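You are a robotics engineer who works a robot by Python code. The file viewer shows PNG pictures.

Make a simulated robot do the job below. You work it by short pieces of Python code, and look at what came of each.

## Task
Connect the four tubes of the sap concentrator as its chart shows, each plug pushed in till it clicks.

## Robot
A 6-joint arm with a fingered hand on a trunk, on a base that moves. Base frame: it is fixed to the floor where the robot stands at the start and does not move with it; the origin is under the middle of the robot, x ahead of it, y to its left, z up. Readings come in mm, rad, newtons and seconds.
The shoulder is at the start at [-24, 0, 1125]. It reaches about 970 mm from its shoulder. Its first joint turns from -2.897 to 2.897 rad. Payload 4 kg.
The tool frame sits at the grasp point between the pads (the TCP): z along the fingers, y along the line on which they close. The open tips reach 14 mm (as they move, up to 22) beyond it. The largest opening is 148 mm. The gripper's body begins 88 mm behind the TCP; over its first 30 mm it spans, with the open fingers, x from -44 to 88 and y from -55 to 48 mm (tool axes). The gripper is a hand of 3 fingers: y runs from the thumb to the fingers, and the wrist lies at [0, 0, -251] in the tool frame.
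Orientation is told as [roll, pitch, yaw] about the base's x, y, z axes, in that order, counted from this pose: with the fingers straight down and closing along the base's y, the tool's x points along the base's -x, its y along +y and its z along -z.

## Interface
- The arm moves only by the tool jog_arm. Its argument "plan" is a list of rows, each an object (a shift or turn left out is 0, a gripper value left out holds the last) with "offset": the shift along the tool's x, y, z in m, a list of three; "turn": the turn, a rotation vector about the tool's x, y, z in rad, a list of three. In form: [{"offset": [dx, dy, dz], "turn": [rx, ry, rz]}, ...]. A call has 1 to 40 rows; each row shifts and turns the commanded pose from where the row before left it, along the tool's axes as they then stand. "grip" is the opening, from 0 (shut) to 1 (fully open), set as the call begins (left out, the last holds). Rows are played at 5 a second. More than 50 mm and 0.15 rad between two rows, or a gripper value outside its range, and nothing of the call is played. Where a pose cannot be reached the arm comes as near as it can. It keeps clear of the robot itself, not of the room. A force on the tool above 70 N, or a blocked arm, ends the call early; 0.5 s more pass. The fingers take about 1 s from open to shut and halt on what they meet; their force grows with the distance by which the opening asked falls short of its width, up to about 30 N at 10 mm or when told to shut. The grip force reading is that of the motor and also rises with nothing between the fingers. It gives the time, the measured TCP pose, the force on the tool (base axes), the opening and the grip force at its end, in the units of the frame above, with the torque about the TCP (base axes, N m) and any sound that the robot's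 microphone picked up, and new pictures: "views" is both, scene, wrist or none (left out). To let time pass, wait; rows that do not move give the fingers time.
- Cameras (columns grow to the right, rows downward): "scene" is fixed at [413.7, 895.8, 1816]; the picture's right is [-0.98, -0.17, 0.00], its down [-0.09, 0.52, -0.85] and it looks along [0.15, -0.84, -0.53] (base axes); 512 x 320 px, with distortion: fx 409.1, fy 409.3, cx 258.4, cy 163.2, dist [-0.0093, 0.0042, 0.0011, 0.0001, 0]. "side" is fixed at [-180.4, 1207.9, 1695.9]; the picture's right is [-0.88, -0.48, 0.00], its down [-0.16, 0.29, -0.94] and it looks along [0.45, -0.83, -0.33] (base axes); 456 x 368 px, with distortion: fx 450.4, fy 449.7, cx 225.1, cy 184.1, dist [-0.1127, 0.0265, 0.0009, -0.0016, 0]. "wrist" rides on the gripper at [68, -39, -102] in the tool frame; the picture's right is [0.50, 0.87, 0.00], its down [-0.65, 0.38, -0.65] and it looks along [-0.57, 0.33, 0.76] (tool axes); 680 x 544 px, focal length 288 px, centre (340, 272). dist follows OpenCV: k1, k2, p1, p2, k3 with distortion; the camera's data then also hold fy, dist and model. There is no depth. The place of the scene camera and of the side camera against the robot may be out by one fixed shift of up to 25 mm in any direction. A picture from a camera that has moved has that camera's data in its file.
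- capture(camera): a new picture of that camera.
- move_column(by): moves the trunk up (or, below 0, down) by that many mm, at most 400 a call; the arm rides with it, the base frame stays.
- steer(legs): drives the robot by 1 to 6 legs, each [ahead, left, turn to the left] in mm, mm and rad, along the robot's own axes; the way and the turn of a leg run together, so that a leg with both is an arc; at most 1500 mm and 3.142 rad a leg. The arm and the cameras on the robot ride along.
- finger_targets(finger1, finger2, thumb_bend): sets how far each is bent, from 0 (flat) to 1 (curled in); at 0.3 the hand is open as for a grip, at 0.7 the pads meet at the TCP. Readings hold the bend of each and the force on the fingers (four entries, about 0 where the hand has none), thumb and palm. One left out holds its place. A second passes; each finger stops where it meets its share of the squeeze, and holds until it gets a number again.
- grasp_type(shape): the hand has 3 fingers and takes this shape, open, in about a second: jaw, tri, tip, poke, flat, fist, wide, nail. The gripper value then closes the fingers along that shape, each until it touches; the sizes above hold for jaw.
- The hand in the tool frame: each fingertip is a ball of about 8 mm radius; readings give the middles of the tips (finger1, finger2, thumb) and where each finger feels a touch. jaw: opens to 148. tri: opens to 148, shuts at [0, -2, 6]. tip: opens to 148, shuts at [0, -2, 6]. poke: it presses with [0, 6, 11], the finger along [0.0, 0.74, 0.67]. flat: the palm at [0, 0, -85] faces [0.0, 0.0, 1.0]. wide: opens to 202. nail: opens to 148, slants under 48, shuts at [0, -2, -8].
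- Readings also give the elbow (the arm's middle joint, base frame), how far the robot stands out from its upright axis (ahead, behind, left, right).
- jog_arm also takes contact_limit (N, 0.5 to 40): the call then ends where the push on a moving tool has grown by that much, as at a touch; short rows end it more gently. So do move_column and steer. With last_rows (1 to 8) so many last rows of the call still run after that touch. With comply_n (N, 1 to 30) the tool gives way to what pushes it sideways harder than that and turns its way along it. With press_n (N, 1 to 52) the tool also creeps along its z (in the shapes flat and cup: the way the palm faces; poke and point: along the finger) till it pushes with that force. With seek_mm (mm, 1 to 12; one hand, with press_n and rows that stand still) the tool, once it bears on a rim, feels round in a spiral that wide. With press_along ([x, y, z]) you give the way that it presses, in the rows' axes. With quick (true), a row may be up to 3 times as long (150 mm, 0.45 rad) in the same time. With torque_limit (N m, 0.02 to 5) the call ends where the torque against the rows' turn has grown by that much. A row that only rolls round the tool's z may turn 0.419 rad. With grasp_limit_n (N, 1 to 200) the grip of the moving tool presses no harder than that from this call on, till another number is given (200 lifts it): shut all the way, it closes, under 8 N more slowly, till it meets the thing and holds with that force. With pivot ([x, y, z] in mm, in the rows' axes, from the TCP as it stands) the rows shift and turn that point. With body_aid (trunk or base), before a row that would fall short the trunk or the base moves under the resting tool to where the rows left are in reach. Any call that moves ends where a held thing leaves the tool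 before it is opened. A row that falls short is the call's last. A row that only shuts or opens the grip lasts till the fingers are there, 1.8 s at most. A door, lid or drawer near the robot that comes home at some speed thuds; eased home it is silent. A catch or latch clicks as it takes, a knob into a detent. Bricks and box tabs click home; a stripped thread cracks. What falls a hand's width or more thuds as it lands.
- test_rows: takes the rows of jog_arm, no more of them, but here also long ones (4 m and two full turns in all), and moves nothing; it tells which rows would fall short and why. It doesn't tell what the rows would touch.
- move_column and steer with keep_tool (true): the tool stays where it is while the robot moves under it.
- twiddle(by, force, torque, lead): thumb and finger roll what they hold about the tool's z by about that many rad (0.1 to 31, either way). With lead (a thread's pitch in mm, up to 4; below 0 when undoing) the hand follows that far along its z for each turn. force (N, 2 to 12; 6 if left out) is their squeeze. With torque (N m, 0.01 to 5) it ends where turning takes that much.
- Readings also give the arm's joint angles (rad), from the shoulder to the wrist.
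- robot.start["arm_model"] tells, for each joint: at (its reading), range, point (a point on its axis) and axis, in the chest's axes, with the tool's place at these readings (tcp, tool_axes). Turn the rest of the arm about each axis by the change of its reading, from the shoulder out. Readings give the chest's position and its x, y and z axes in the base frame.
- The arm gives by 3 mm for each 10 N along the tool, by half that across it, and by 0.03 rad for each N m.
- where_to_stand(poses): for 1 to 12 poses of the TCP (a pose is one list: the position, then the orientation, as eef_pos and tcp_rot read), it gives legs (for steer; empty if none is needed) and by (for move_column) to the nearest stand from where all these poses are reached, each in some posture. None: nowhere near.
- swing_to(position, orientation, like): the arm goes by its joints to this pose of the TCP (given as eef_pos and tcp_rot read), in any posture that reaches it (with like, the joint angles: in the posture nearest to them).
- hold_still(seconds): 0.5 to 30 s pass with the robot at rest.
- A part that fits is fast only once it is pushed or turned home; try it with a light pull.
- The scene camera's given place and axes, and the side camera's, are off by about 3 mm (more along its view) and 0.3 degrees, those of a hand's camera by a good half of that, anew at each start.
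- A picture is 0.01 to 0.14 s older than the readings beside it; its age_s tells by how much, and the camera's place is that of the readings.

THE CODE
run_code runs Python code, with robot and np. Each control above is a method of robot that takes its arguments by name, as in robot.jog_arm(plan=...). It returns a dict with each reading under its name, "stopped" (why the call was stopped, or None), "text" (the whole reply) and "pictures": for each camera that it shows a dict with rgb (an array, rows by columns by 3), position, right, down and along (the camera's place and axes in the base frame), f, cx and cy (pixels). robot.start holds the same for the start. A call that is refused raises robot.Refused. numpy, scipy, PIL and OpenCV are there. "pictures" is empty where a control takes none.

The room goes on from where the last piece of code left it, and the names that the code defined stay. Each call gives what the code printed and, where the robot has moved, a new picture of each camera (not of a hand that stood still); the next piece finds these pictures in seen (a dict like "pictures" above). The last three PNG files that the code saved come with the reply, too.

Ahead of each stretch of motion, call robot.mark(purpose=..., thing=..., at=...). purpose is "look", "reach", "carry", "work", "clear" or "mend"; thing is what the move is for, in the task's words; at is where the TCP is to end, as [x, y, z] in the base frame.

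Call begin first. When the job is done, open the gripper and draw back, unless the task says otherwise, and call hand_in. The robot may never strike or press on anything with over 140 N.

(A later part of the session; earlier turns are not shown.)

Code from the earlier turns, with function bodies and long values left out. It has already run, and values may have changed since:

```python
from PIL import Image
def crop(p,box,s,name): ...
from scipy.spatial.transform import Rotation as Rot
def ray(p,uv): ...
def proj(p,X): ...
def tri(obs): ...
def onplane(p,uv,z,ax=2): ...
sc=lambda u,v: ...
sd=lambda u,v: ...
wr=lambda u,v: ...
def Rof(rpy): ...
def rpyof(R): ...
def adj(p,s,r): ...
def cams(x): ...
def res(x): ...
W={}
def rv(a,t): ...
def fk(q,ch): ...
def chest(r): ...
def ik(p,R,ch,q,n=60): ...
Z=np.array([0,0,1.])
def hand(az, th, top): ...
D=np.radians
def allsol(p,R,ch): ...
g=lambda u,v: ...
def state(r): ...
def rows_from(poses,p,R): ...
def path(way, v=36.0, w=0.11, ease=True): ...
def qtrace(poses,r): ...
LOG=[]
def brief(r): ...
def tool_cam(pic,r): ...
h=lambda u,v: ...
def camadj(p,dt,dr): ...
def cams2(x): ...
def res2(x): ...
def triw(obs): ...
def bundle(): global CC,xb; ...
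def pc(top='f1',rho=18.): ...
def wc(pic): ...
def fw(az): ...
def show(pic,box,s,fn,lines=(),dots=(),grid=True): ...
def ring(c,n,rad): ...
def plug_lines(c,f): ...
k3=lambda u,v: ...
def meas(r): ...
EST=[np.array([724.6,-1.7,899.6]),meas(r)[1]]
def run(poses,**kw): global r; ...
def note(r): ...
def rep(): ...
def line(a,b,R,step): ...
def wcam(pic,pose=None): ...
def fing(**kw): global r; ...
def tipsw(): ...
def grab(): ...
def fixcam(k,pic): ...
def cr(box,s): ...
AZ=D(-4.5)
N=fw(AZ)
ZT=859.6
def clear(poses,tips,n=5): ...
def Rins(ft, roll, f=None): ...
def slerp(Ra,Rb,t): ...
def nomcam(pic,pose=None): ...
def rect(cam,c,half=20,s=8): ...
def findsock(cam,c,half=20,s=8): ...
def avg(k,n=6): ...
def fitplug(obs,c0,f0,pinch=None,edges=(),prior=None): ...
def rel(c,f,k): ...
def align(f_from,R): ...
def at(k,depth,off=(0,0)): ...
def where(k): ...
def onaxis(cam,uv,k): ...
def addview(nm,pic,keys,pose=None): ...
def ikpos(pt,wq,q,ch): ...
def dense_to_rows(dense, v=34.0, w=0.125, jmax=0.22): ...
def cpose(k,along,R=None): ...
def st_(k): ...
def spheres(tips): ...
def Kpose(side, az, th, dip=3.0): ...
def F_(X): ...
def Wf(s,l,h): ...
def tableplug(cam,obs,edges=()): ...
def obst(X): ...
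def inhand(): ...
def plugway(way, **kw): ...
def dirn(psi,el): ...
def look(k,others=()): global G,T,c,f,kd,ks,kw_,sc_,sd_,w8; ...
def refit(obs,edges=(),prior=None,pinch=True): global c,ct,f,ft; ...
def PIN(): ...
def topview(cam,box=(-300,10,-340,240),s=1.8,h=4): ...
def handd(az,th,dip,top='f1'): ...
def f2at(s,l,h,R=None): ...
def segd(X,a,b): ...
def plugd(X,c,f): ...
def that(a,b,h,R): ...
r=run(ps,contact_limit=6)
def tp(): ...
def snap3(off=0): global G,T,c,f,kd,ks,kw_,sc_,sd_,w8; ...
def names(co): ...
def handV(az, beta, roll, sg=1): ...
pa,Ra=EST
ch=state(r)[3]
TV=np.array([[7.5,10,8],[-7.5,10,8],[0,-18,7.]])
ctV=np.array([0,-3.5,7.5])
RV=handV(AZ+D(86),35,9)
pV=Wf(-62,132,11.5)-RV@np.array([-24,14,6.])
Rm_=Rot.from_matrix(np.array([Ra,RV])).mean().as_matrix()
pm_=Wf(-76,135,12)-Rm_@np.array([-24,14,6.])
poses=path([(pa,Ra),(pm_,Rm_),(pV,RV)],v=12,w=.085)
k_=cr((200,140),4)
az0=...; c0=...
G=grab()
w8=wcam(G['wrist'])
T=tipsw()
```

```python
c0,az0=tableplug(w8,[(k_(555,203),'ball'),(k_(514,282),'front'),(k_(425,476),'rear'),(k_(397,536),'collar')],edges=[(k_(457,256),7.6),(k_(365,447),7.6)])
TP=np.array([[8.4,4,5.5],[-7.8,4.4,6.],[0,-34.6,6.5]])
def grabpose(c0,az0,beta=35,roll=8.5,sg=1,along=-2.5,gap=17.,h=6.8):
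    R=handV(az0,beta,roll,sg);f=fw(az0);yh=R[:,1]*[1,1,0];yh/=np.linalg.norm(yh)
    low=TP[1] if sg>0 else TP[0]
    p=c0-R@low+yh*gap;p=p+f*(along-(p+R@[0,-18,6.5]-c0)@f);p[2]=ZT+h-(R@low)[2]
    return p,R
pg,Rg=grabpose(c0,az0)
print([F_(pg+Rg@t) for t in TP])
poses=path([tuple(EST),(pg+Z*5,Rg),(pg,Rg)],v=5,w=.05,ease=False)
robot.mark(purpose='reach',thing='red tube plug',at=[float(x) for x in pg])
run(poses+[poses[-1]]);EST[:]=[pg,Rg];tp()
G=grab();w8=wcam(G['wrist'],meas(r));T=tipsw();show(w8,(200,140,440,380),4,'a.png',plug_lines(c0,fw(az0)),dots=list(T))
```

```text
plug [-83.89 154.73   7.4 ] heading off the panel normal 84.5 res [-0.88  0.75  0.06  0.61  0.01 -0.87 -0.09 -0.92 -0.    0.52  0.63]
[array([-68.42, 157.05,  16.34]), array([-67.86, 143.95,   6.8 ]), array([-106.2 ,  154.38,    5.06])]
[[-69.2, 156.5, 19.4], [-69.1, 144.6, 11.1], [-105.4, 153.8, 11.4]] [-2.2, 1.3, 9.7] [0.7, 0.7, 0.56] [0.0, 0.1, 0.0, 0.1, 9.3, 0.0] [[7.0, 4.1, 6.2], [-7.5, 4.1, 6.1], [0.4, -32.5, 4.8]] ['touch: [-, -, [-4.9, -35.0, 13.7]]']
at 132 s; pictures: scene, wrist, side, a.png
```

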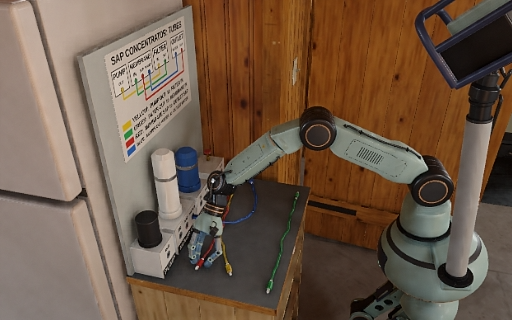

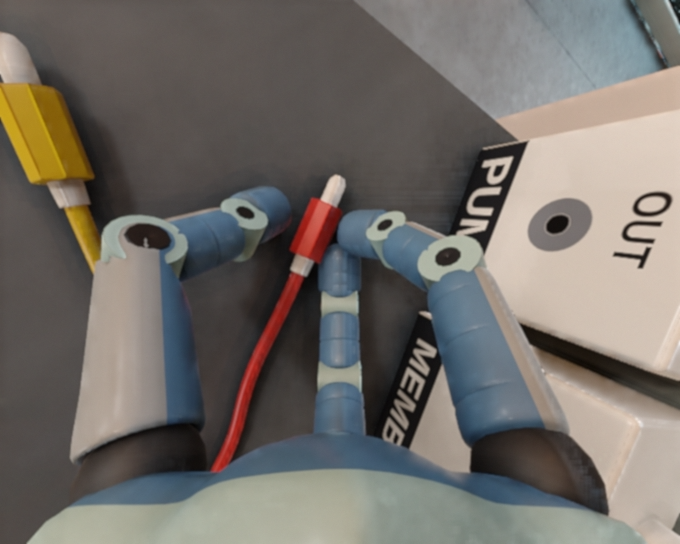

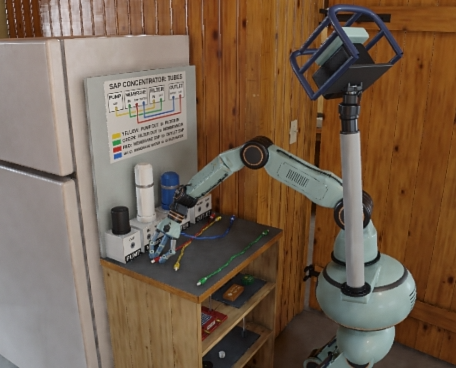

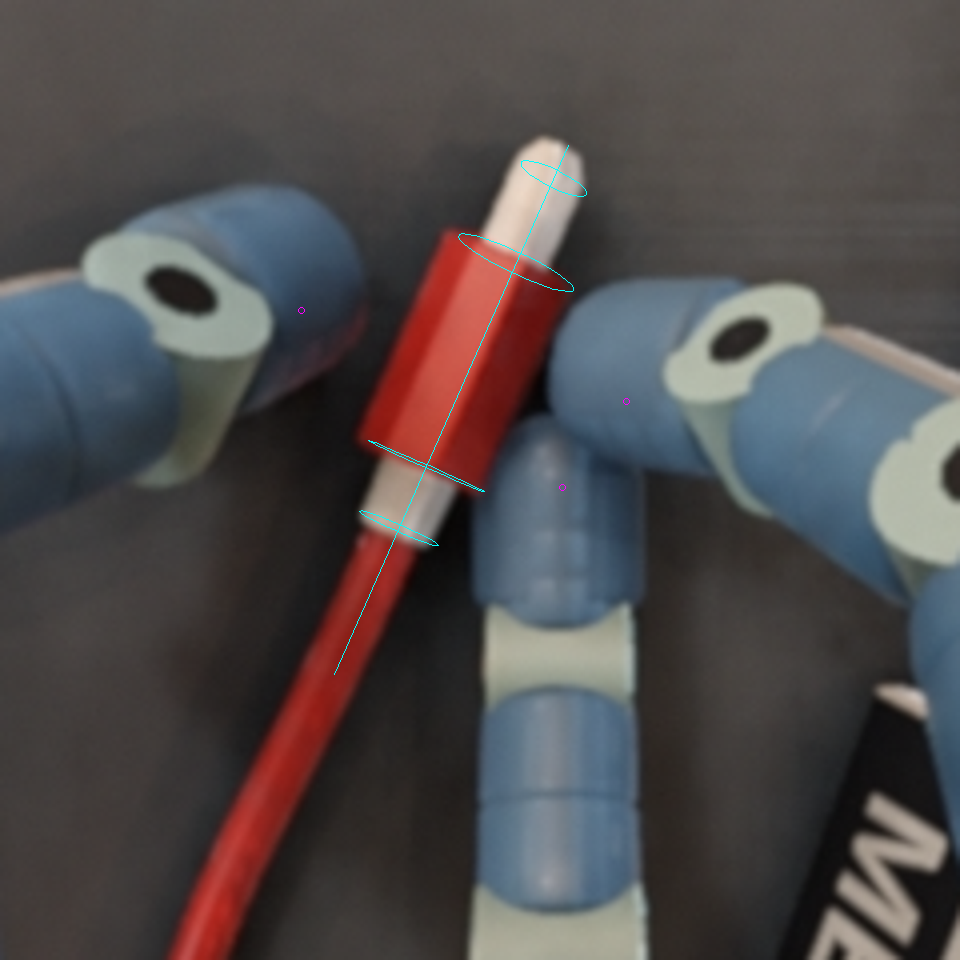

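```python
a8=avg('wrist',6);w8=wcam(a8,meas(r))
im=Image.fromarray(np.clip((a8['rgb']/255.)**.8*280,0,255).astype(np.uint8))
im.crop((0,20,130,230)).resize((130*5,210*5),Image.BICUBIC).save('a.png')
im.crop((275,165,375,295)).resize((100*8,130*8),Image.BICUBIC).save('b.png')
```

```text
wrist 1.7513363249711649
at 132 s; pictures: a.png, b.png
```

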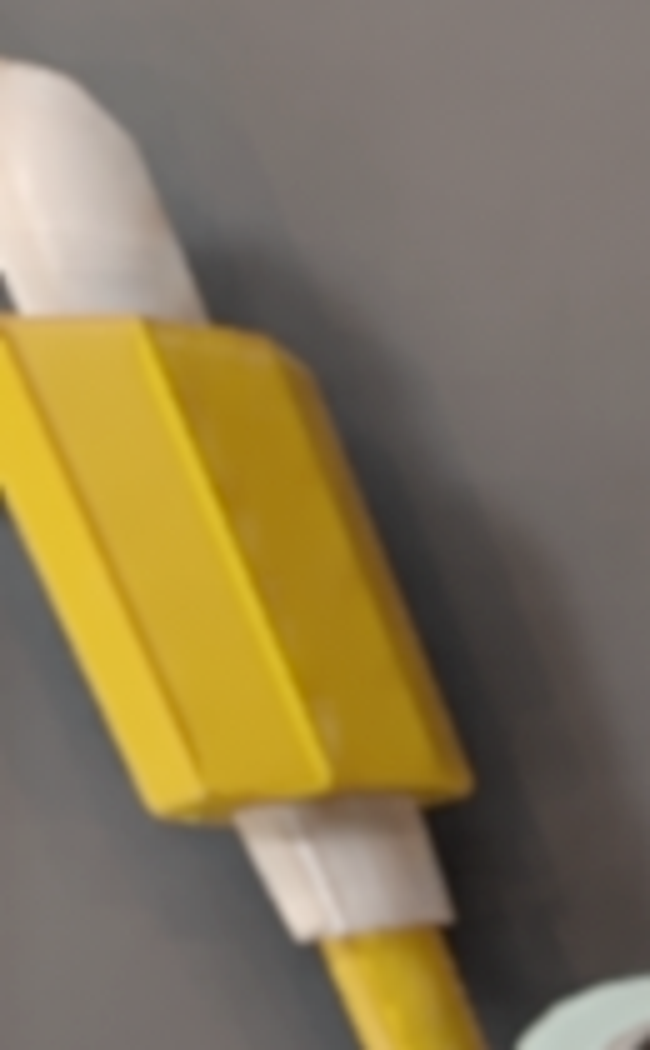

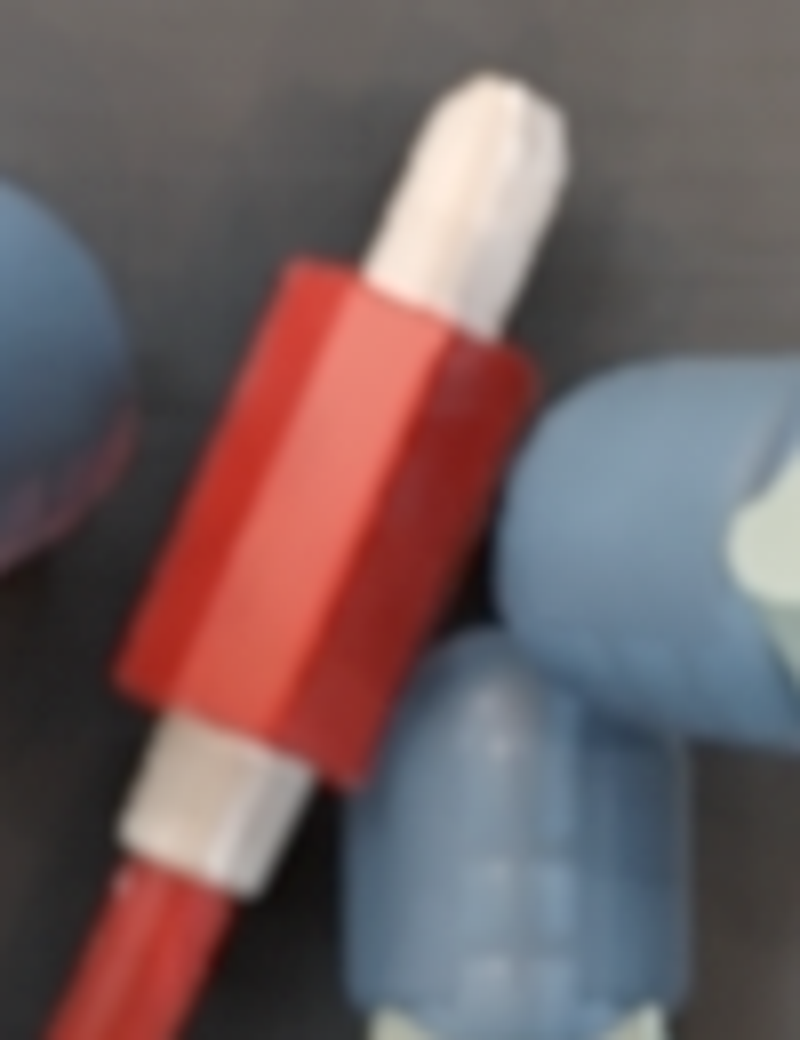

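```python
pg,Rg=grabpose(c0,az0,roll=2.5,h=5.8,gap=17.5)
print([F_(pg+Rg@t) for t in TP])
poses=path([tuple(EST),(pg,Rg)],v=5,w=.05,ease=False)
run(poses+[poses[-1]]);EST[:]=[pg,Rg];tp()
fing(thumb_bend=.70);tp()
G=grab();w8=wcam(G['wrist'],meas(r));T=tipsw();show(w8,(200,140,440,380),4,'a.png',plug_lines(c0,fw(az0)),dots=list(T))
```

```text
[array([-66.92, 156.9 ,  15.47]), array([-67.36, 143.9 ,   5.8 ]), array([-105.67,  154.33,    8.16])]
[[-66.7, 154.3, 16.7], [-67.2, 143.3, 8.5], [-103.8, 151.5, 11.2]] [0.7, -1.1, 3.9] [0.69, 0.7, 0.56] [0.1, 4.3, 0.0, 0.0, 0.0, 0.0] [[7.9, 4.3, 5.5], [-5.8, 4.5, 5.9], [0.4, -32.5, 4.8]] ['touch: [-, [-10.4, 2.0, 10.5], -]']
[[-62.6, 157.2, 19.2], [-58.5, 144.2, 9.8], [-82.8, 150.8, 10.8]] [-0.1, -2.1, 6.7] [0.66, 0.66, 0.7] [10.8, 19.3, 0.0, 0.1, 23.0, 0.0] [[11.0, 8.6, 8.0], [-4.8, 13.5, 8.7], [-0.1, -11.2, 9.3]] ['mean force: [-2.02, -0.7, 7.74]', 'touch: [[10.6, 3.9, 15.8], [-7.2, 10.3, 9.3], [-0.8, -8.7, 11.2]]']
at 134 s; pictures: scene, wrist, side, a.png
```

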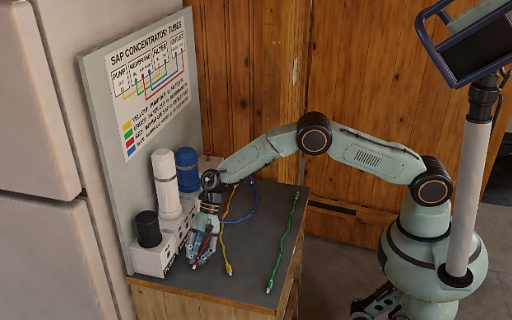

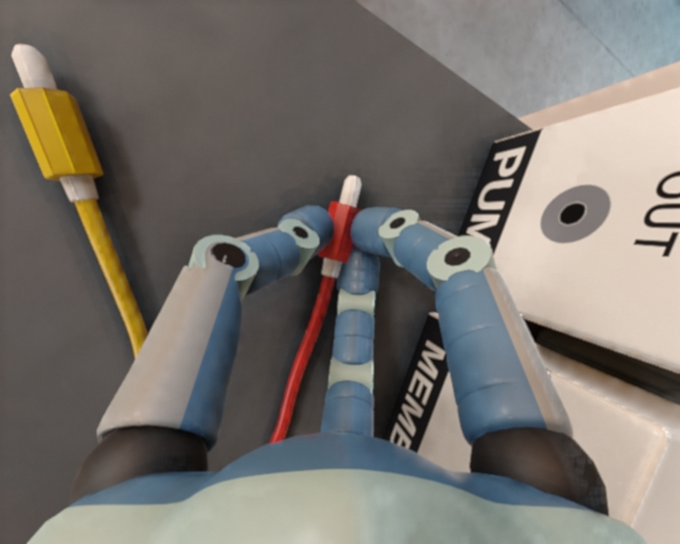

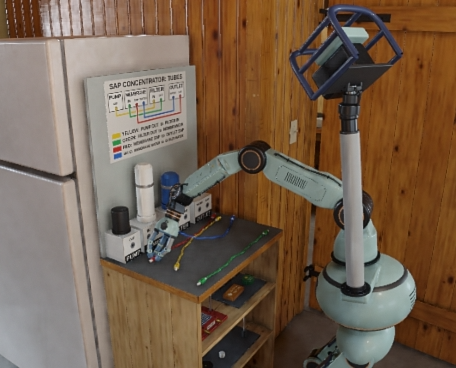

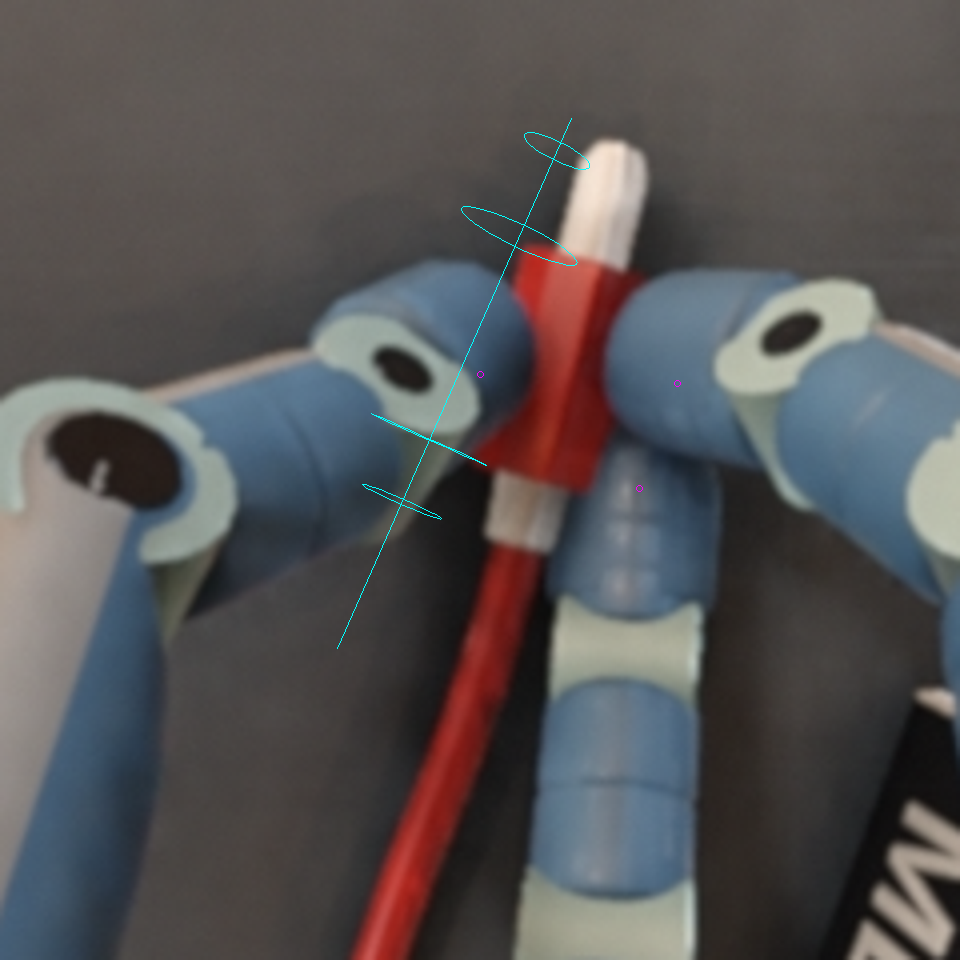

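```python
pa,Ra=EST;tg=pa+Z*50
robot.mark(purpose='carry',thing='red tube plug',at=[float(x) for x in tg])
run([(pa+Z*h,Ra) for h in (3,8,15,25,36,45,50,50)]);tp()
ft=np.array([np.cos(D(38)),0.1,np.sin(D(38))]);ft/=np.linalg.norm(ft);ct=np.array([1,0,14.])
def PIN(): return np.array([(T[0]+T[1])/2,T[2]])
snap3()
```

```text
[[-65.2, 155.1, 29.8], [-67.5, 144.1, 21.8], [-78.7, 151.0, 26.1]] [-0.3, 0.2, -0.6] [0.69, 0.7, 0.7] [0.0, 0.1, 0.0, 0.1, 0.0, 0.0] [[6.7, 4.9, 6.1], [-7.0, 3.4, 6.3], [0.5, -8.3, 5.6]] ['stopped in row 5: the held thing left the tool; the commanded pose is now the measured one']
scene 0.7953511555989583
side 0.8162443586320874
at 136 s; pictures: scene, wrist, side, a.png, b.png, c.png
```

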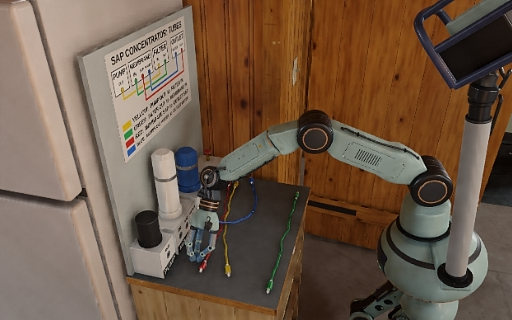

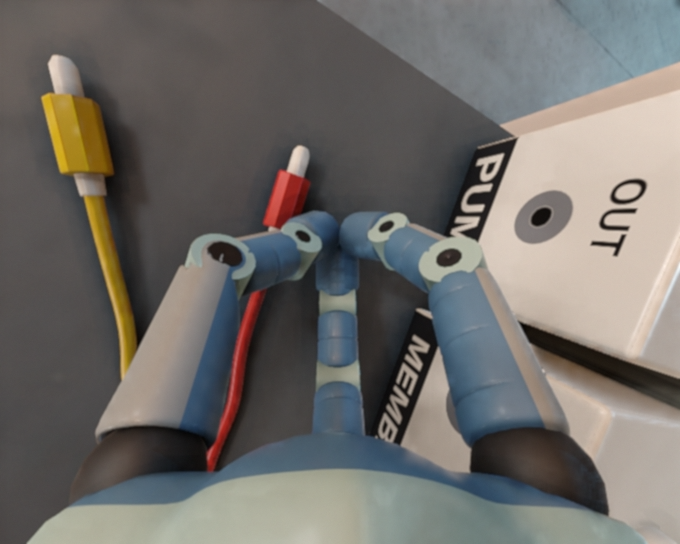

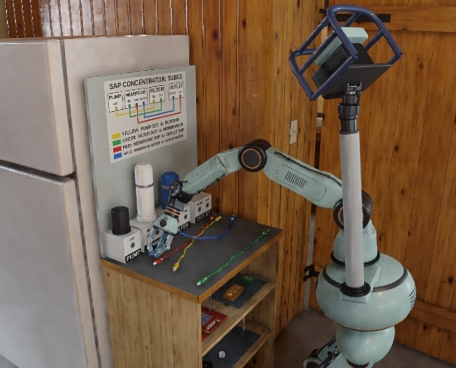

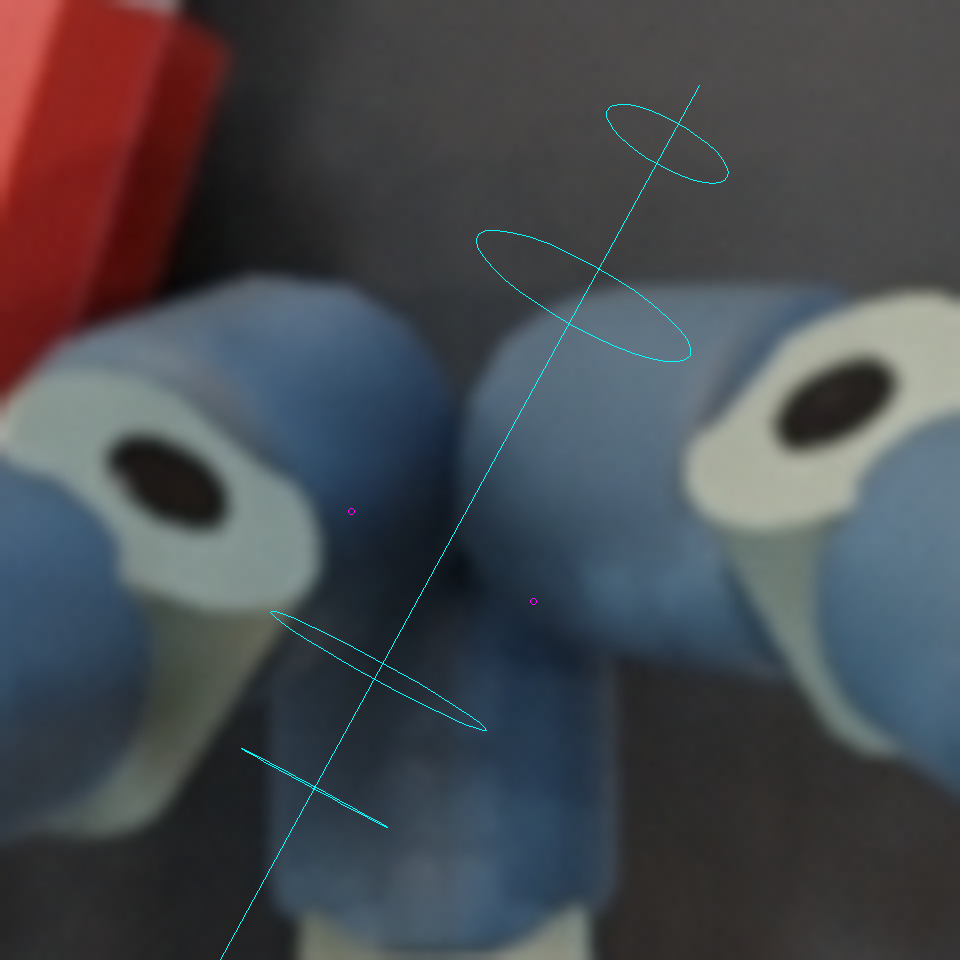

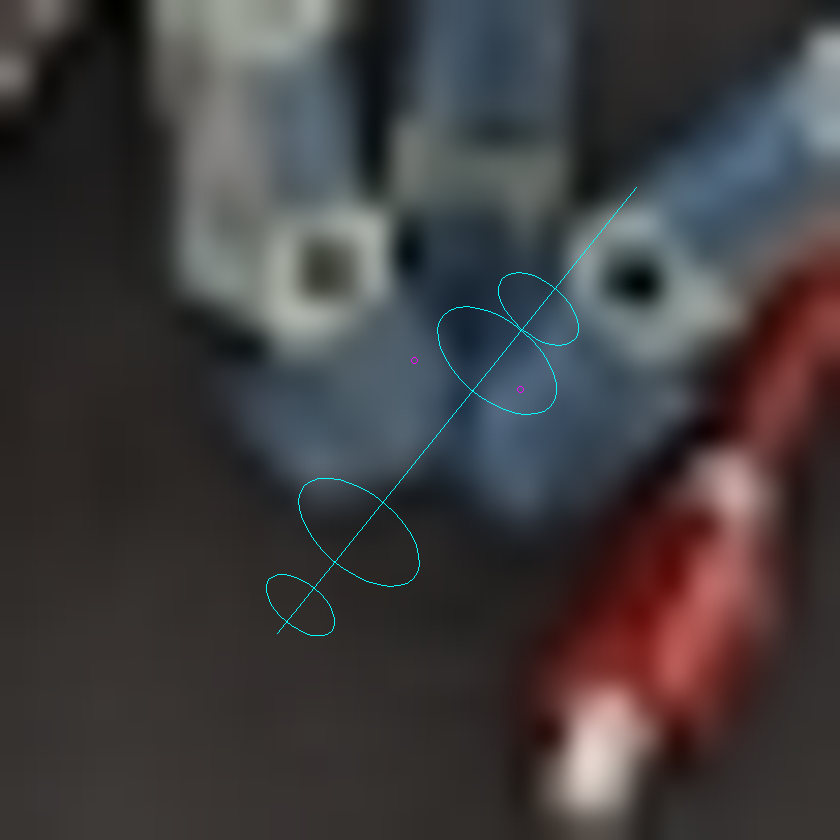

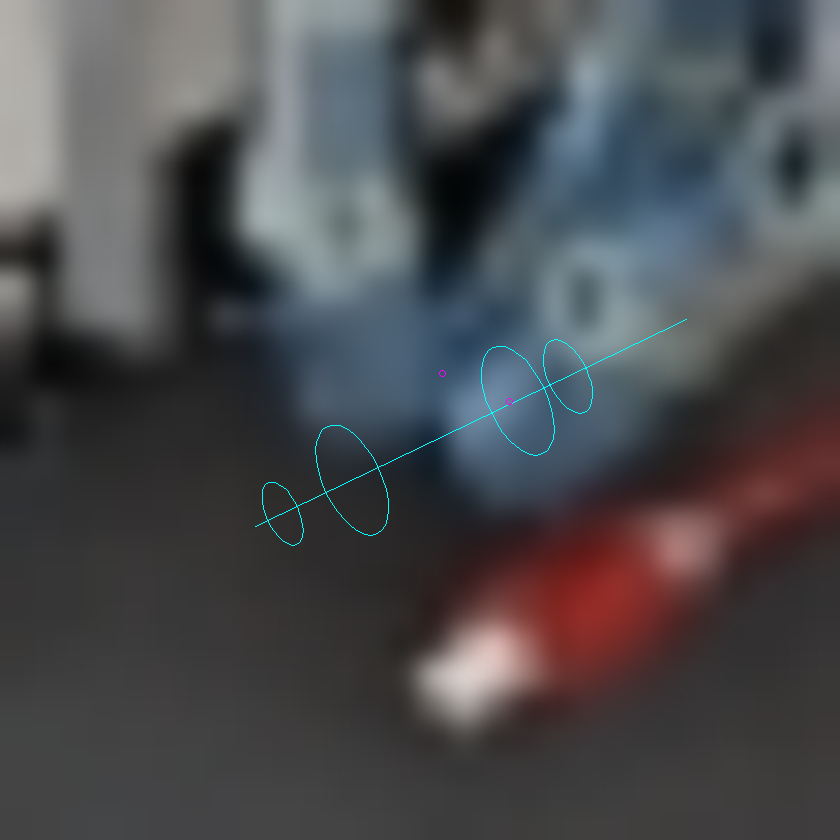

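```python
for i,x in enumerate(LOG[:38]):
    pm=meas(x);t=np.array(x['fingertips'])@pm[1].T+pm[0]
    print(i,x['clock'],np.round(t[1:,2]-ZT,0),x['bend'],[x['finger forces'][j] for j in (0,1,4)],x['fingertips'],[l for l in note(x) if not l.startswith('mean')])
```

```text
0 7.6 [62. 61.] [0.6, 0.6, 0.61] [0.1, 0.0, 0.0] [[22.2, 13.4, 5.0], [-22.0, 13.1, 4.9], [-0.2, -24.8, 6.8]] []
1 9.3 [27. 27.] [0.62, 0.62, 0.62] [0.0, 0.0, 0.0] [[19.8, 11.1, 5.9], [-20.4, 11.3, 6.1], [-0.4, -22.4, 6.2]] []
2 12.1 [ 8. 10.] [0.62, 0.62, 0.61] [0.1, 0.1, 1.0] [[19.8, 11.1, 5.9], [-20.4, 11.3, 6.1], [-0.3, -22.5, 4.7]] ['touch: [-, -, [-5.0, -24.0, 14.5]]', "stopped in row 12: the force on the tool changed by as much as was asked; the commanded pose now lies on the row's line, as far along as the tool got"]
3 13.4 [22. 14.] [0.73, 0.71, 0.66] [0.0, 6.4, 0.0] [[4.2, 1.2, 1.5], [-3.9, 10.2, 3.1], [-0.3, -13.1, 4.5]] ['touch: [-, [-3.4, 6.0, 8.8], -]']
4 15.0 [10. 10.] [0.62, 0.62, 0.61] [0.0, 0.1, 0.1] [[20.8, 11.9, 6.2], [-20.4, 11.2, 6.2], [-0.2, -23.3, 5.9]] []
5 17.0 [ 9. 10.] [0.62, 0.62, 0.62] [0.0, 1.6, 12.3] [[20.8, 11.9, 6.2], [-19.8, 11.6, 5.2], [-0.1, -21.1, 4.7]] ['touch: [-, [-27.0, 10.9, 11.0], [-4.9, -21.9, 14.5]]']
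6 18.0 [7. 9.] [0.62, 0.62, 0.7] [0.0, 4.9, 5.8] [[20.8, 11.9, 6.2], [-19.8, 12.8, 5.9], [-0.8, -10.9, 9.0]] ['touch: [-, [-24.9, 11.8, 9.1], [-4.5, -12.4, 17.1]]']
7 19.0 [ 9. 12.] [0.62, 0.62, 0.69] [0.0, 12.6, 6.0] [[20.8, 11.9, 6.2], [-14.8, 15.2, 9.0], [0.0, -7.9, 5.1]] ['touch: [-, [-16.5, 11.1, 11.5], [-2.8, -2.9, 7.4]]']
8 20.7 [44. 56.] [0.62, 0.6, 0.68] [0.0, 4.4, 4.5] [[20.8, 11.9, 6.2], [-19.8, 12.0, 9.9], [-0.5, -5.6, 1.1]] ['touch: [-, [-16.4, 8.1, 7.4], [-3.9, -1.9, 3.9]]']
9 21.6 [45. 58.] [0.62, 0.6, 0.74] [0.0, 11.8, 12.4] [[20.8, 11.9, 6.2], [-20.0, 14.5, 10.4], [-0.2, -1.1, 1.0]] ['touch: [-, [-15.3, 11.1, 8.5], [-4.7, 2.3, 8.1]]']
10 22.5 [45. 60.] [0.67, 0.6, 0.73] [0.1, 11.9, 13.2] [[11.1, 6.4, 7.0], [-20.3, 14.3, 10.5], [-0.1, 0.5, 0.2]] ['touch: [-, [-16.3, 10.8, 8.2], [-3.8, 1.8, 4.9]]']
11 26.9 [49. 70.] [0.67, 0.6, 0.73] [0.0, 11.9, 13.6] [[11.1, 6.4, 7.0], [-20.3, 14.3, 10.5], [-0.1, 0.5, 0.2]] ['touch: [-, [-15.5, 10.4, 8.2], [-2.5, 3.3, 4.2]]']
12 30.7 [49. 72.] [0.67, 0.6, 0.73] [0.0, 12.6, 13.8] [[11.1, 6.4, 7.0], [-21.8, 12.1, 10.0], [-0.1, 0.5, 0.2]] ['touch: [-, [-16.8, 9.0, 7.2], [-3.3, 1.8, 4.8]]', "stopped in row 17: the force on the tool changed by as much as was asked; the commanded pose now lies on the row's line, as far along as the tool got"]
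13 33.1 [49. 72.] [0.69, 0.6, 0.72] [4.3, 12.3, 18.9] [[8.5, 4.6, 5.5], [-22.5, 9.7, 9.9], [-0.1, 0.5, 0.2]] ['touch: [[27.4, 17.7, -1.6], [-18.6, 7.1, 7.8], [-2.1, 1.4, 4.7]]']
14 35.0 [49. 72.] [0.69, 0.6, 0.72] [11.1, 13.9, 19.8] [[9.2, 4.8, 5.0], [-22.5, 9.7, 9.9], [-0.1, 0.5, 0.2]] ['touch: [[27.9, 17.6, -3.1], [-17.7, 8.7, 8.3], [-1.6, 0.5, 5.5]]', 'stopped in row 7: the held thing left the tool; the commanded pose is now the measured one']
15 36.0 [49. 72.] [0.7, 0.6, 0.72] [4.9, 13.2, 0.0] [[7.4, 4.3, 4.6], [-22.5, 9.7, 9.9], [-0.1, 0.5, 0.2]] ['touch: [[26.5, 16.8, -3.1], [-18.3, 7.2, 8.3], -]']
16 37.3 [46. 69.] [0.71, 0.58, 0.7] [9.0, 0.2, 0.0] [[7.4, 3.6, 4.6], [-27.3, 12.3, 10.1], [0.0, -8.9, 5.9]] ['touch: [[27.2, 15.8, -2.4], -, -]']
17 38.6 [45. 66.] [0.69, 0.58, 0.7] [0.0, 0.0, 0.0] [[8.6, 4.6, 5.4], [-26.0, 11.2, 8.3], [-0.5, -8.0, 6.1]] []
18 39.4 [44. 65.] [0.68, 0.57, 0.7] [0.2, 0.1, 0.1] [[9.4, 5.9, 5.5], [-27.7, 15.2, 6.2], [-0.5, -8.0, 6.1]] []
19 40.6 [55. 73.] [0.67, 0.67, 0.83] [0.0, 3.6, 18.8] [[11.1, 6.4, 6.6], [-14.8, 4.9, 4.6], [0.2, 7.6, -4.8]] ['touch: [-, [-12.9, 10.0, 1.2], [-2.7, 12.2, 2.5]]']
20 41.7 [61. 74.] [0.68, 0.71, 0.88] [0.0, 0.0, 16.1] [[9.8, 6.5, 6.2], [-10.9, 2.5, 0.8], [-0.3, 10.9, -7.1]] ['touch: [-, -, [-3.8, 15.5, 0.9]]']
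21 42.9 [65. 62.] [0.68, 0.75, 0.64] [0.1, 0.0, 0.0] [[9.8, 6.5, 6.2], [-5.1, -3.3, -4.5], [-0.4, -20.0, 5.8]] []
22 43.7 [70. 63.] [0.68, 0.76, 0.64] [0.0, 0.0, 0.0] [[9.8, 6.5, 6.2], [-2.1, -2.0, -5.5], [-0.4, -20.0, 5.8]] []
23 44.9 [42. 63.] [0.9, 0.56, 0.64] [0.0, 0.0, 0.0] [[-18.3, -9.5, -24.8], [-29.0, 16.0, 5.6], [-0.4, -20.0, 5.8]] []
24 45.9 [42. 67.] [1.0, 0.56, 0.66] [0.1, 0.0, 0.1] [[-17.6, -11.3, -44.4], [-29.0, 16.0, 5.6], [0.0, -13.2, 1.4]] []
25 47.1 [47. 71.] [1.0, 0.61, 0.74] [0.0, 5.9, 11.2] [[-17.6, -11.3, -44.4], [-20.0, 10.9, 9.8], [0.1, 2.5, -4.0]] ['touch: [-, [-17.1, 12.9, 3.5], [-4.6, 6.5, 3.5]]']
26 48.0 [47. 70.] [1.0, 0.62, 0.73] [0.0, 9.2, 15.9] [[-17.6, -11.3, -44.4], [-19.0, 8.4, 9.6], [-0.3, 2.2, -4.4]] ['touch: [-, [-17.0, 11.6, 2.9], [-5.2, 5.1, 2.0]]']
27 50.4 [50. 70.] [1.0, 0.66, 0.74] [0.0, 8.4, 13.0] [[-17.6, -11.3, -44.4], [-15.7, 3.5, 6.5], [0.1, 4.4, -5.9]] ['touch: [-, [-19.7, 9.4, -5.3], [-4.5, 7.9, 0.2]]']
28 51.7 [33. 66.] [1.0, 0.52, 0.63] [0.0, 0.0, 0.1] [[-17.6, -11.3, -44.4], [-37.9, 16.5, 8.1], [0.0, -16.3, 1.2]] []
29 53.5 [72. 99.] [1.0, 0.56, 0.63] [0.0, 0.0, 0.0] [[-17.6, -11.3, -44.4], [-29.4, 16.7, 6.5], [0.2, -15.0, -1.1]] []
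30 57.1 [74. 74.] [0.61, 0.61, 0.6] [0.1, 0.0, 0.0] [[22.1, 13.5, 5.9], [-21.8, 12.6, 6.3], [0.3, -26.1, 6.6]] []
31 58.8 [47. 46.] [0.61, 0.61, 0.6] [0.1, 0.0, 0.0] [[22.1, 13.5, 5.9], [-21.8, 12.6, 6.3], [0.3, -26.1, 6.6]] []
32 60.1 [52. 52.] [0.67, 0.67, 0.67] [4.5, 4.9, 5.0] [[12.6, 7.6, 5.8], [-12.5, 7.2, 6.2], [-0.2, -14.3, 6.1]] ['touch: [[7.6, 3.9, 7.5], [-6.6, 3.4, 5.6], [-0.7, -8.4, 4.8]]']
33 61.2 [52. 53.] [0.68, 0.68, 0.67] [29.3, 28.2, 29.4] [[11.1, 7.1, 4.7], [-11.5, 5.3, 5.3], [-0.6, -11.7, 5.2]] ['touch: [[6.4, 4.7, 4.3], [-6.3, 4.9, 3.5], [-0.1, -7.0, 5.6]]']
34 62.0 [52. 53.] [0.68, 0.68, 0.67] [30.4, 29.1, 30.0] [[11.1, 7.1, 4.7], [-11.5, 5.3, 5.3], [-0.6, -11.7, 5.2]] ['touch: [[6.7, 5.6, 5.2], [-7.1, 5.0, 4.5], [0.0, -6.9, 5.3]]', 'heard: snap']
35 62.6 [54. 54.] [0.68, 0.68, 0.67] [32.1, 29.6, 30.4] [[10.6, 7.6, 3.4], [-10.8, 6.5, 5.2], [-0.3, -11.2, 4.7]] ['touch: [[7.1, 5.6, 4.7], [-6.6, 5.3, 4.5], [-0.2, -7.0, 3.7]]']
36 63.5 [54. 55.] [0.68, 0.68, 0.67] [34.3, 30.7, 33.7] [[10.6, 7.6, 3.4], [-11.1, 4.9, 4.1], [-0.3, -11.2, 4.7]] ['touch: [[6.8, 4.9, 4.6], [-6.3, 4.0, 4.3], [-0.6, -6.8, 4.1]]']
37 64.8 [53. 54.] [0.68, 0.68, 0.67] [30.2, 28.8, 30.2] [[10.6, 7.6, 3.4], [-11.1, 5.5, 5.4], [-0.2, -12.0, 5.3]] ['touch: [[7.1, 4.3, 5.5], [-7.5, 4.8, 3.8], [0.1, -7.2, 3.8]]']
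at 136 s; pictures: none, as the robot has not moved
```

```python
ch=state(r)[3]
TS=np.array([[20.5,11.8,6],[-20.5,11.8,6],[0,-16,6.]])
TH=np.array([[13.5,5,9],[-13.5,5,9],[0,-12,6.]])
def sols(p,R): return [np.round(q[3:],2).tolist() for q in allsol(p,R,ch) if q[2]>0]
picks={'redL':(-100,165,85),'yelL':(-181,152,122),'grnL':(-318,187,90),'yelR':(-65,-285,-90),'redR':(-50,-290,-80),'bluR':(-115,-330,-65),'grnR':(-315,-277,-90)}
for k,(s_,l_,hd) in picks.items():
    R_=hand(AZ+D(hd),D(50),'t');p_=Wf(s_,l_,8)-R_@[0,11.8,6]
    print(k,sols(p_,R_),clear([(p_,R_)],TS,3)[1:])
for k in ('msap','pump','min','fin','fout','owat','osap'):
    for th in (50,72):
        ft_=np.array([0,-np.cos(D(th)),np.sin(D(th))]);cV=np.array([0,5,9])+4*ft_
        o=[]
        for roll in (-25,0,25):
            R_=Rins(ft_,D(roll));p_=W[k]+N*((10 if th==50 else 17)-28)-R_@cV
            o.append((roll,sols(p_,R_),clear([(p_,R_)],TH,2)))
        print(k,th);[print('    ',x) for x in o]
```

```text
redL [[1.15, 0.95, 0.99], [-1.99, -0.95, -2.16]] [('box', (15.8, 'cam')), ('white', (37.5, 'cam'))]
yelL [[0.78, 1.41, 0.81], [-2.36, -1.41, -2.33]] [('white', (47.6, 'wrist')), ('box', (56.4, 'wrist'))]
grnL [[1.56, 0.82, 0.37], [-1.58, -0.82, -2.77]] [('tube blue', (178.9, 'wrist')), ('plug mwat', (220.3, 'cam'))]
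yelR [[-0.96, 1.18, -1.05], [2.18, -1.18, 2.09]] [('box', (6.9, 'f2pip')), ('blue', (19.8, 'wrist'))]
redR [[-1.07, 1.02, -1.07], [2.07, -1.02, 2.07]] [('box', (0.2, 'f2pip')), ('blue', (37.3, 'wrist'))]
bluR [[-1.55, 0.7, -0.75], [1.59, -0.7, 2.39]] [('wall', (16.8, 'thtip')), ('box', (79.7, 'f2pip'))]
grnR [[-1.32, 0.91, -0.33], [1.82, -0.91, 2.81]] [('wall', (114.7, 'thtip')), ('tube blue', (132.7, 'f2palm'))]
msap 50
     (-25, [[1.35, -0.64, 1.76], [-1.79, 0.64, -1.38]], [('box', (4.5, 'thtip')), ('white', (13.9, 'thtip'))])
     (0, [[-2.33, 0.33, -0.61], [0.81, -0.33, 2.53]], [('plug mwat', (3.2, 'f1mid')), ('box', (4.5, 'thtip'))])
     (25, [[2.78, 0.41, 0.77], [-0.37, -0.41, -2.37]], [('tube blue', (-9.4, 'f1pip')), ('plug mwat', (0.2, 'f1mid'))])
msap 72
     (-25, [[-2.52, 0.96, -0.73], [0.62, -0.96, 2.41]], [('box', (3.7, 'thtip')), ('plug mwat', (4.3, 'f1mid'))])
     (0, [[-2.75, 0.9, -0.18], [0.39, -0.9, 2.96]], [('tube blue', (-7.6, 'f1pip')), ('plug mwat', (-1.5, 'f1mid'))])
     (25, [[-3.01, 0.94, 0.39], [0.13, -0.94, -2.75]], [('tube blue', (0.4, 'f1prox')), ('box', (3.7, 'thtip'))])
pump 50
     (-25, [[-1.44, 0.79, -1.67], [1.7, -0.79, 1.47]], [('box', (4.8, 'thtip')), ('black', (18.6, 'thtip'))])
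     (0, [[-1.71, 0.43, -1.12], [1.44, -0.43, 2.03]], [('box', (4.8, 'thtip')), ('black', (18.1, 'thtip'))])
     (25, [[-2.88, 0.31, 0.3], [0.26, -0.31, -2.84]], [('box', (4.8, 'thtip')), ('black', (18.3, 'thtip'))])
pump 72
     (-25, [[-2.18, 0.94, -0.99], [0.96, -0.94, 2.15]], [('box', (4.0, 'thtip')), ('black', (17.9, 'thtip'))])
     (0, [[-2.39, 0.85, -0.43], [0.75, -0.85, 2.71]], [('box', (4.0, 'thtip')), ('black', (17.3, 'thtip'))])
     (25, [[-2.67, 0.86, 0.18], [0.48, -0.86, -2.96]], [('box', (4.0, 'thtip')), ('black', (17.6, 'thtip'))])
min 50
     (-25, [[1.48, -0.69, 1.66], [-1.66, 0.69, -1.48]], [('box', (4.7, 'thtip')), ('white', (31.6, 'f1tip'))])
     (0, [[-2.09, 0.36, -0.8], [1.05, -0.36, 2.34]], [('box', (4.7, 'thtip')), ('white', (30.8, 'thtip'))])
     (25, [[2.97, 0.37, 0.63], [-0.17, -0.37, -2.51]], [('box', (4.7, 'thtip')), ('white', (24.2, 'thpip'))])
min 72
     (-25, [[-2.4, 0.95, -0.82], [0.75, -0.95, 2.33]], [('box', (3.9, 'thtip')), ('white', (25.4, 'f1tip'))])
     (0, [[-2.62, 0.88, -0.26], [0.52, -0.88, 2.88]], [('box', (3.9, 'thtip')), ('white', (24.8, 'f1tip'))])
     (25, [[-2.89, 0.92, 0.32], [0.25, -0.92, -2.82]], [('box', (3.9, 'thtip')), ('white', (25.4, 'f1tip'))])
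fin 50
     (-25, [[0.97, -0.53, 2.01], [-2.17, 0.53, -1.13]], [('box', (4.8, 'thtip')), ('tube blue', (15.5, 'f2pip'))])
     (0, [[-3.02, 0.31, -0.08], [0.12, -0.31, 3.06]], [('box', (4.8, 'thtip')), ('blue', (19.6, 'thtip'))])
     (25, [[-0.81, -0.51, -2.09], [2.33, 0.51, 1.05]], [('box', (4.8, 'thtip')), ('blue', (17.4, 'thdip'))])
fin 72
     (-25, [[-2.83, 0.98, -0.56], [0.31, -0.98, 2.58]], [('box', (4.0, 'thtip')), ('blue', (17.5, 'f1tip'))])
     (0, [[-3.08, 0.93, -0.02], [0.07, -0.93, 3.12]], [('box', (4.0, 'thtip')), ('blue', (17.2, 'f1tip'))])
     (25, [[2.96, 0.98, 0.53], [-0.18, -0.98, -2.61]], [('box', (4.0, 'thtip')), ('blue', (16.5, 'thtip'))])
fout 50
     (-25, [[0.78, -0.49, 2.13], [-2.36, 0.49, -1.01]], [('box', (4.6, 'thtip')), ('blue', (17.7, 'thdip'))])
     (0, [[2.95, 0.31, 0.16], [-0.19, -0.31, -2.98]], [('box', (4.6, 'thtip')), ('blue', (20.5, 'thtip'))])
     (25, [[-0.99, -0.55, -1.98], [2.15, 0.55, 1.16]], [('box', (4.6, 'thtip')), ('blue', (23.3, 'thtip'))])
fout 72
     (-25, [[-2.97, 0.98, -0.5], [0.17, -0.98, 2.64]], [('box', (3.9, 'thtip')), ('blue', (17.1, 'thtip'))])
     (0, [[3.06, 0.93, 0.05], [-0.08, -0.93, -3.09]], [('box', (3.9, 'thtip')), ('blue', (17.6, 'f2tip'))])
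     (25, [[2.82, 0.98, 0.59], [-0.32, -0.98, -2.55]], [('box', (3.9, 'thtip')), ('blue', (17.9, 'f2tip'))])
owat 50
     (-25, [[-2.72, 0.42, -0.78], [0.42, -0.42, 2.36]], [('box', (5.0, 'thtip')), ('table', (43.3, 'f2dip'))])
     (0, [[-0.72, -0.34, -2.58], [2.42, 0.34, 0.56]], [('box', (5.0, 'thtip')), ('wall', (40.7, 'cam'))])
     (25, [[-1.28, -0.63, -1.8], [1.86, 0.63, 1.35]], [('wall', (0.9, 'cam')), ('box', (5.0, 'thtip'))])
owat 72
     (-25, [[3.06, 0.95, -0.39], [-0.08, -0.95, 2.75]], [('box', (4.3, 'thtip')), ('table', (26.7, 'f2pip'))])
     (0, [[2.8, 0.91, 0.17], [-0.34, -0.91, -2.97]], [('box', (4.3, 'thtip')), ('wall', (43.0, 'cam'))])
     (25, [[2.57, 0.98, 0.72], [-0.57, -0.98, -2.42]], [('box', (4.3, 'thtip')), ('wall', (16.1, 'cam'))])
osap 50
     (-25, [[-2.96, 0.38, -0.62], [0.19, -0.38, 2.52]], [('box', (4.2, 'thtip')), ('wall', (28.2, 'f1pip'))])
     (0, [[-1.0, -0.37, -2.36], [2.14, 0.37, 0.78]], [('wall', (-19.5, 'cam')), ('box', (4.2, 'thtip'))])
     (25, [[-1.44, -0.69, -1.68], [1.7, 0.69, 1.46]], [('wall', (-59.3, 'cam')), ('box', (4.2, 'thtip'))])
osap 72
     (-25, [[2.92, 0.93, -0.32], [-0.23, -0.93, 2.82]], [('box', (3.5, 'thtip')), ('wall', (19.7, 'f1pip'))])
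     (0, [[2.65, 0.9, 0.26], [-0.49, -0.9, -2.88]], [('wall', (-17.1, 'cam')), ('box', (3.5, 'thtip'))])
     (25, [[2.43, 0.96, 0.81], [-0.71, -0.96, -2.33]], [('wall', (-44.0, 'cam')), ('box', (3.5, 'thtip'))])
at 136 s; pictures: none, as the robot has not moved
```

```python
G=grab();w8=wcam(G['wrist']);show(w8,(220,120,380,280),6,'a.png')
sc_=fixcam('scene',avg('scene',3));Image.fromarray(topview(sc_)).save('b.png');Image.fromarray(topview(fixcam('side',avg('side',3)))).save('c.png')
```

```text
scene 0.7987080891927083
side 0.8117650330536487
at 136 s; pictures: a.png, b.png, c.png
```

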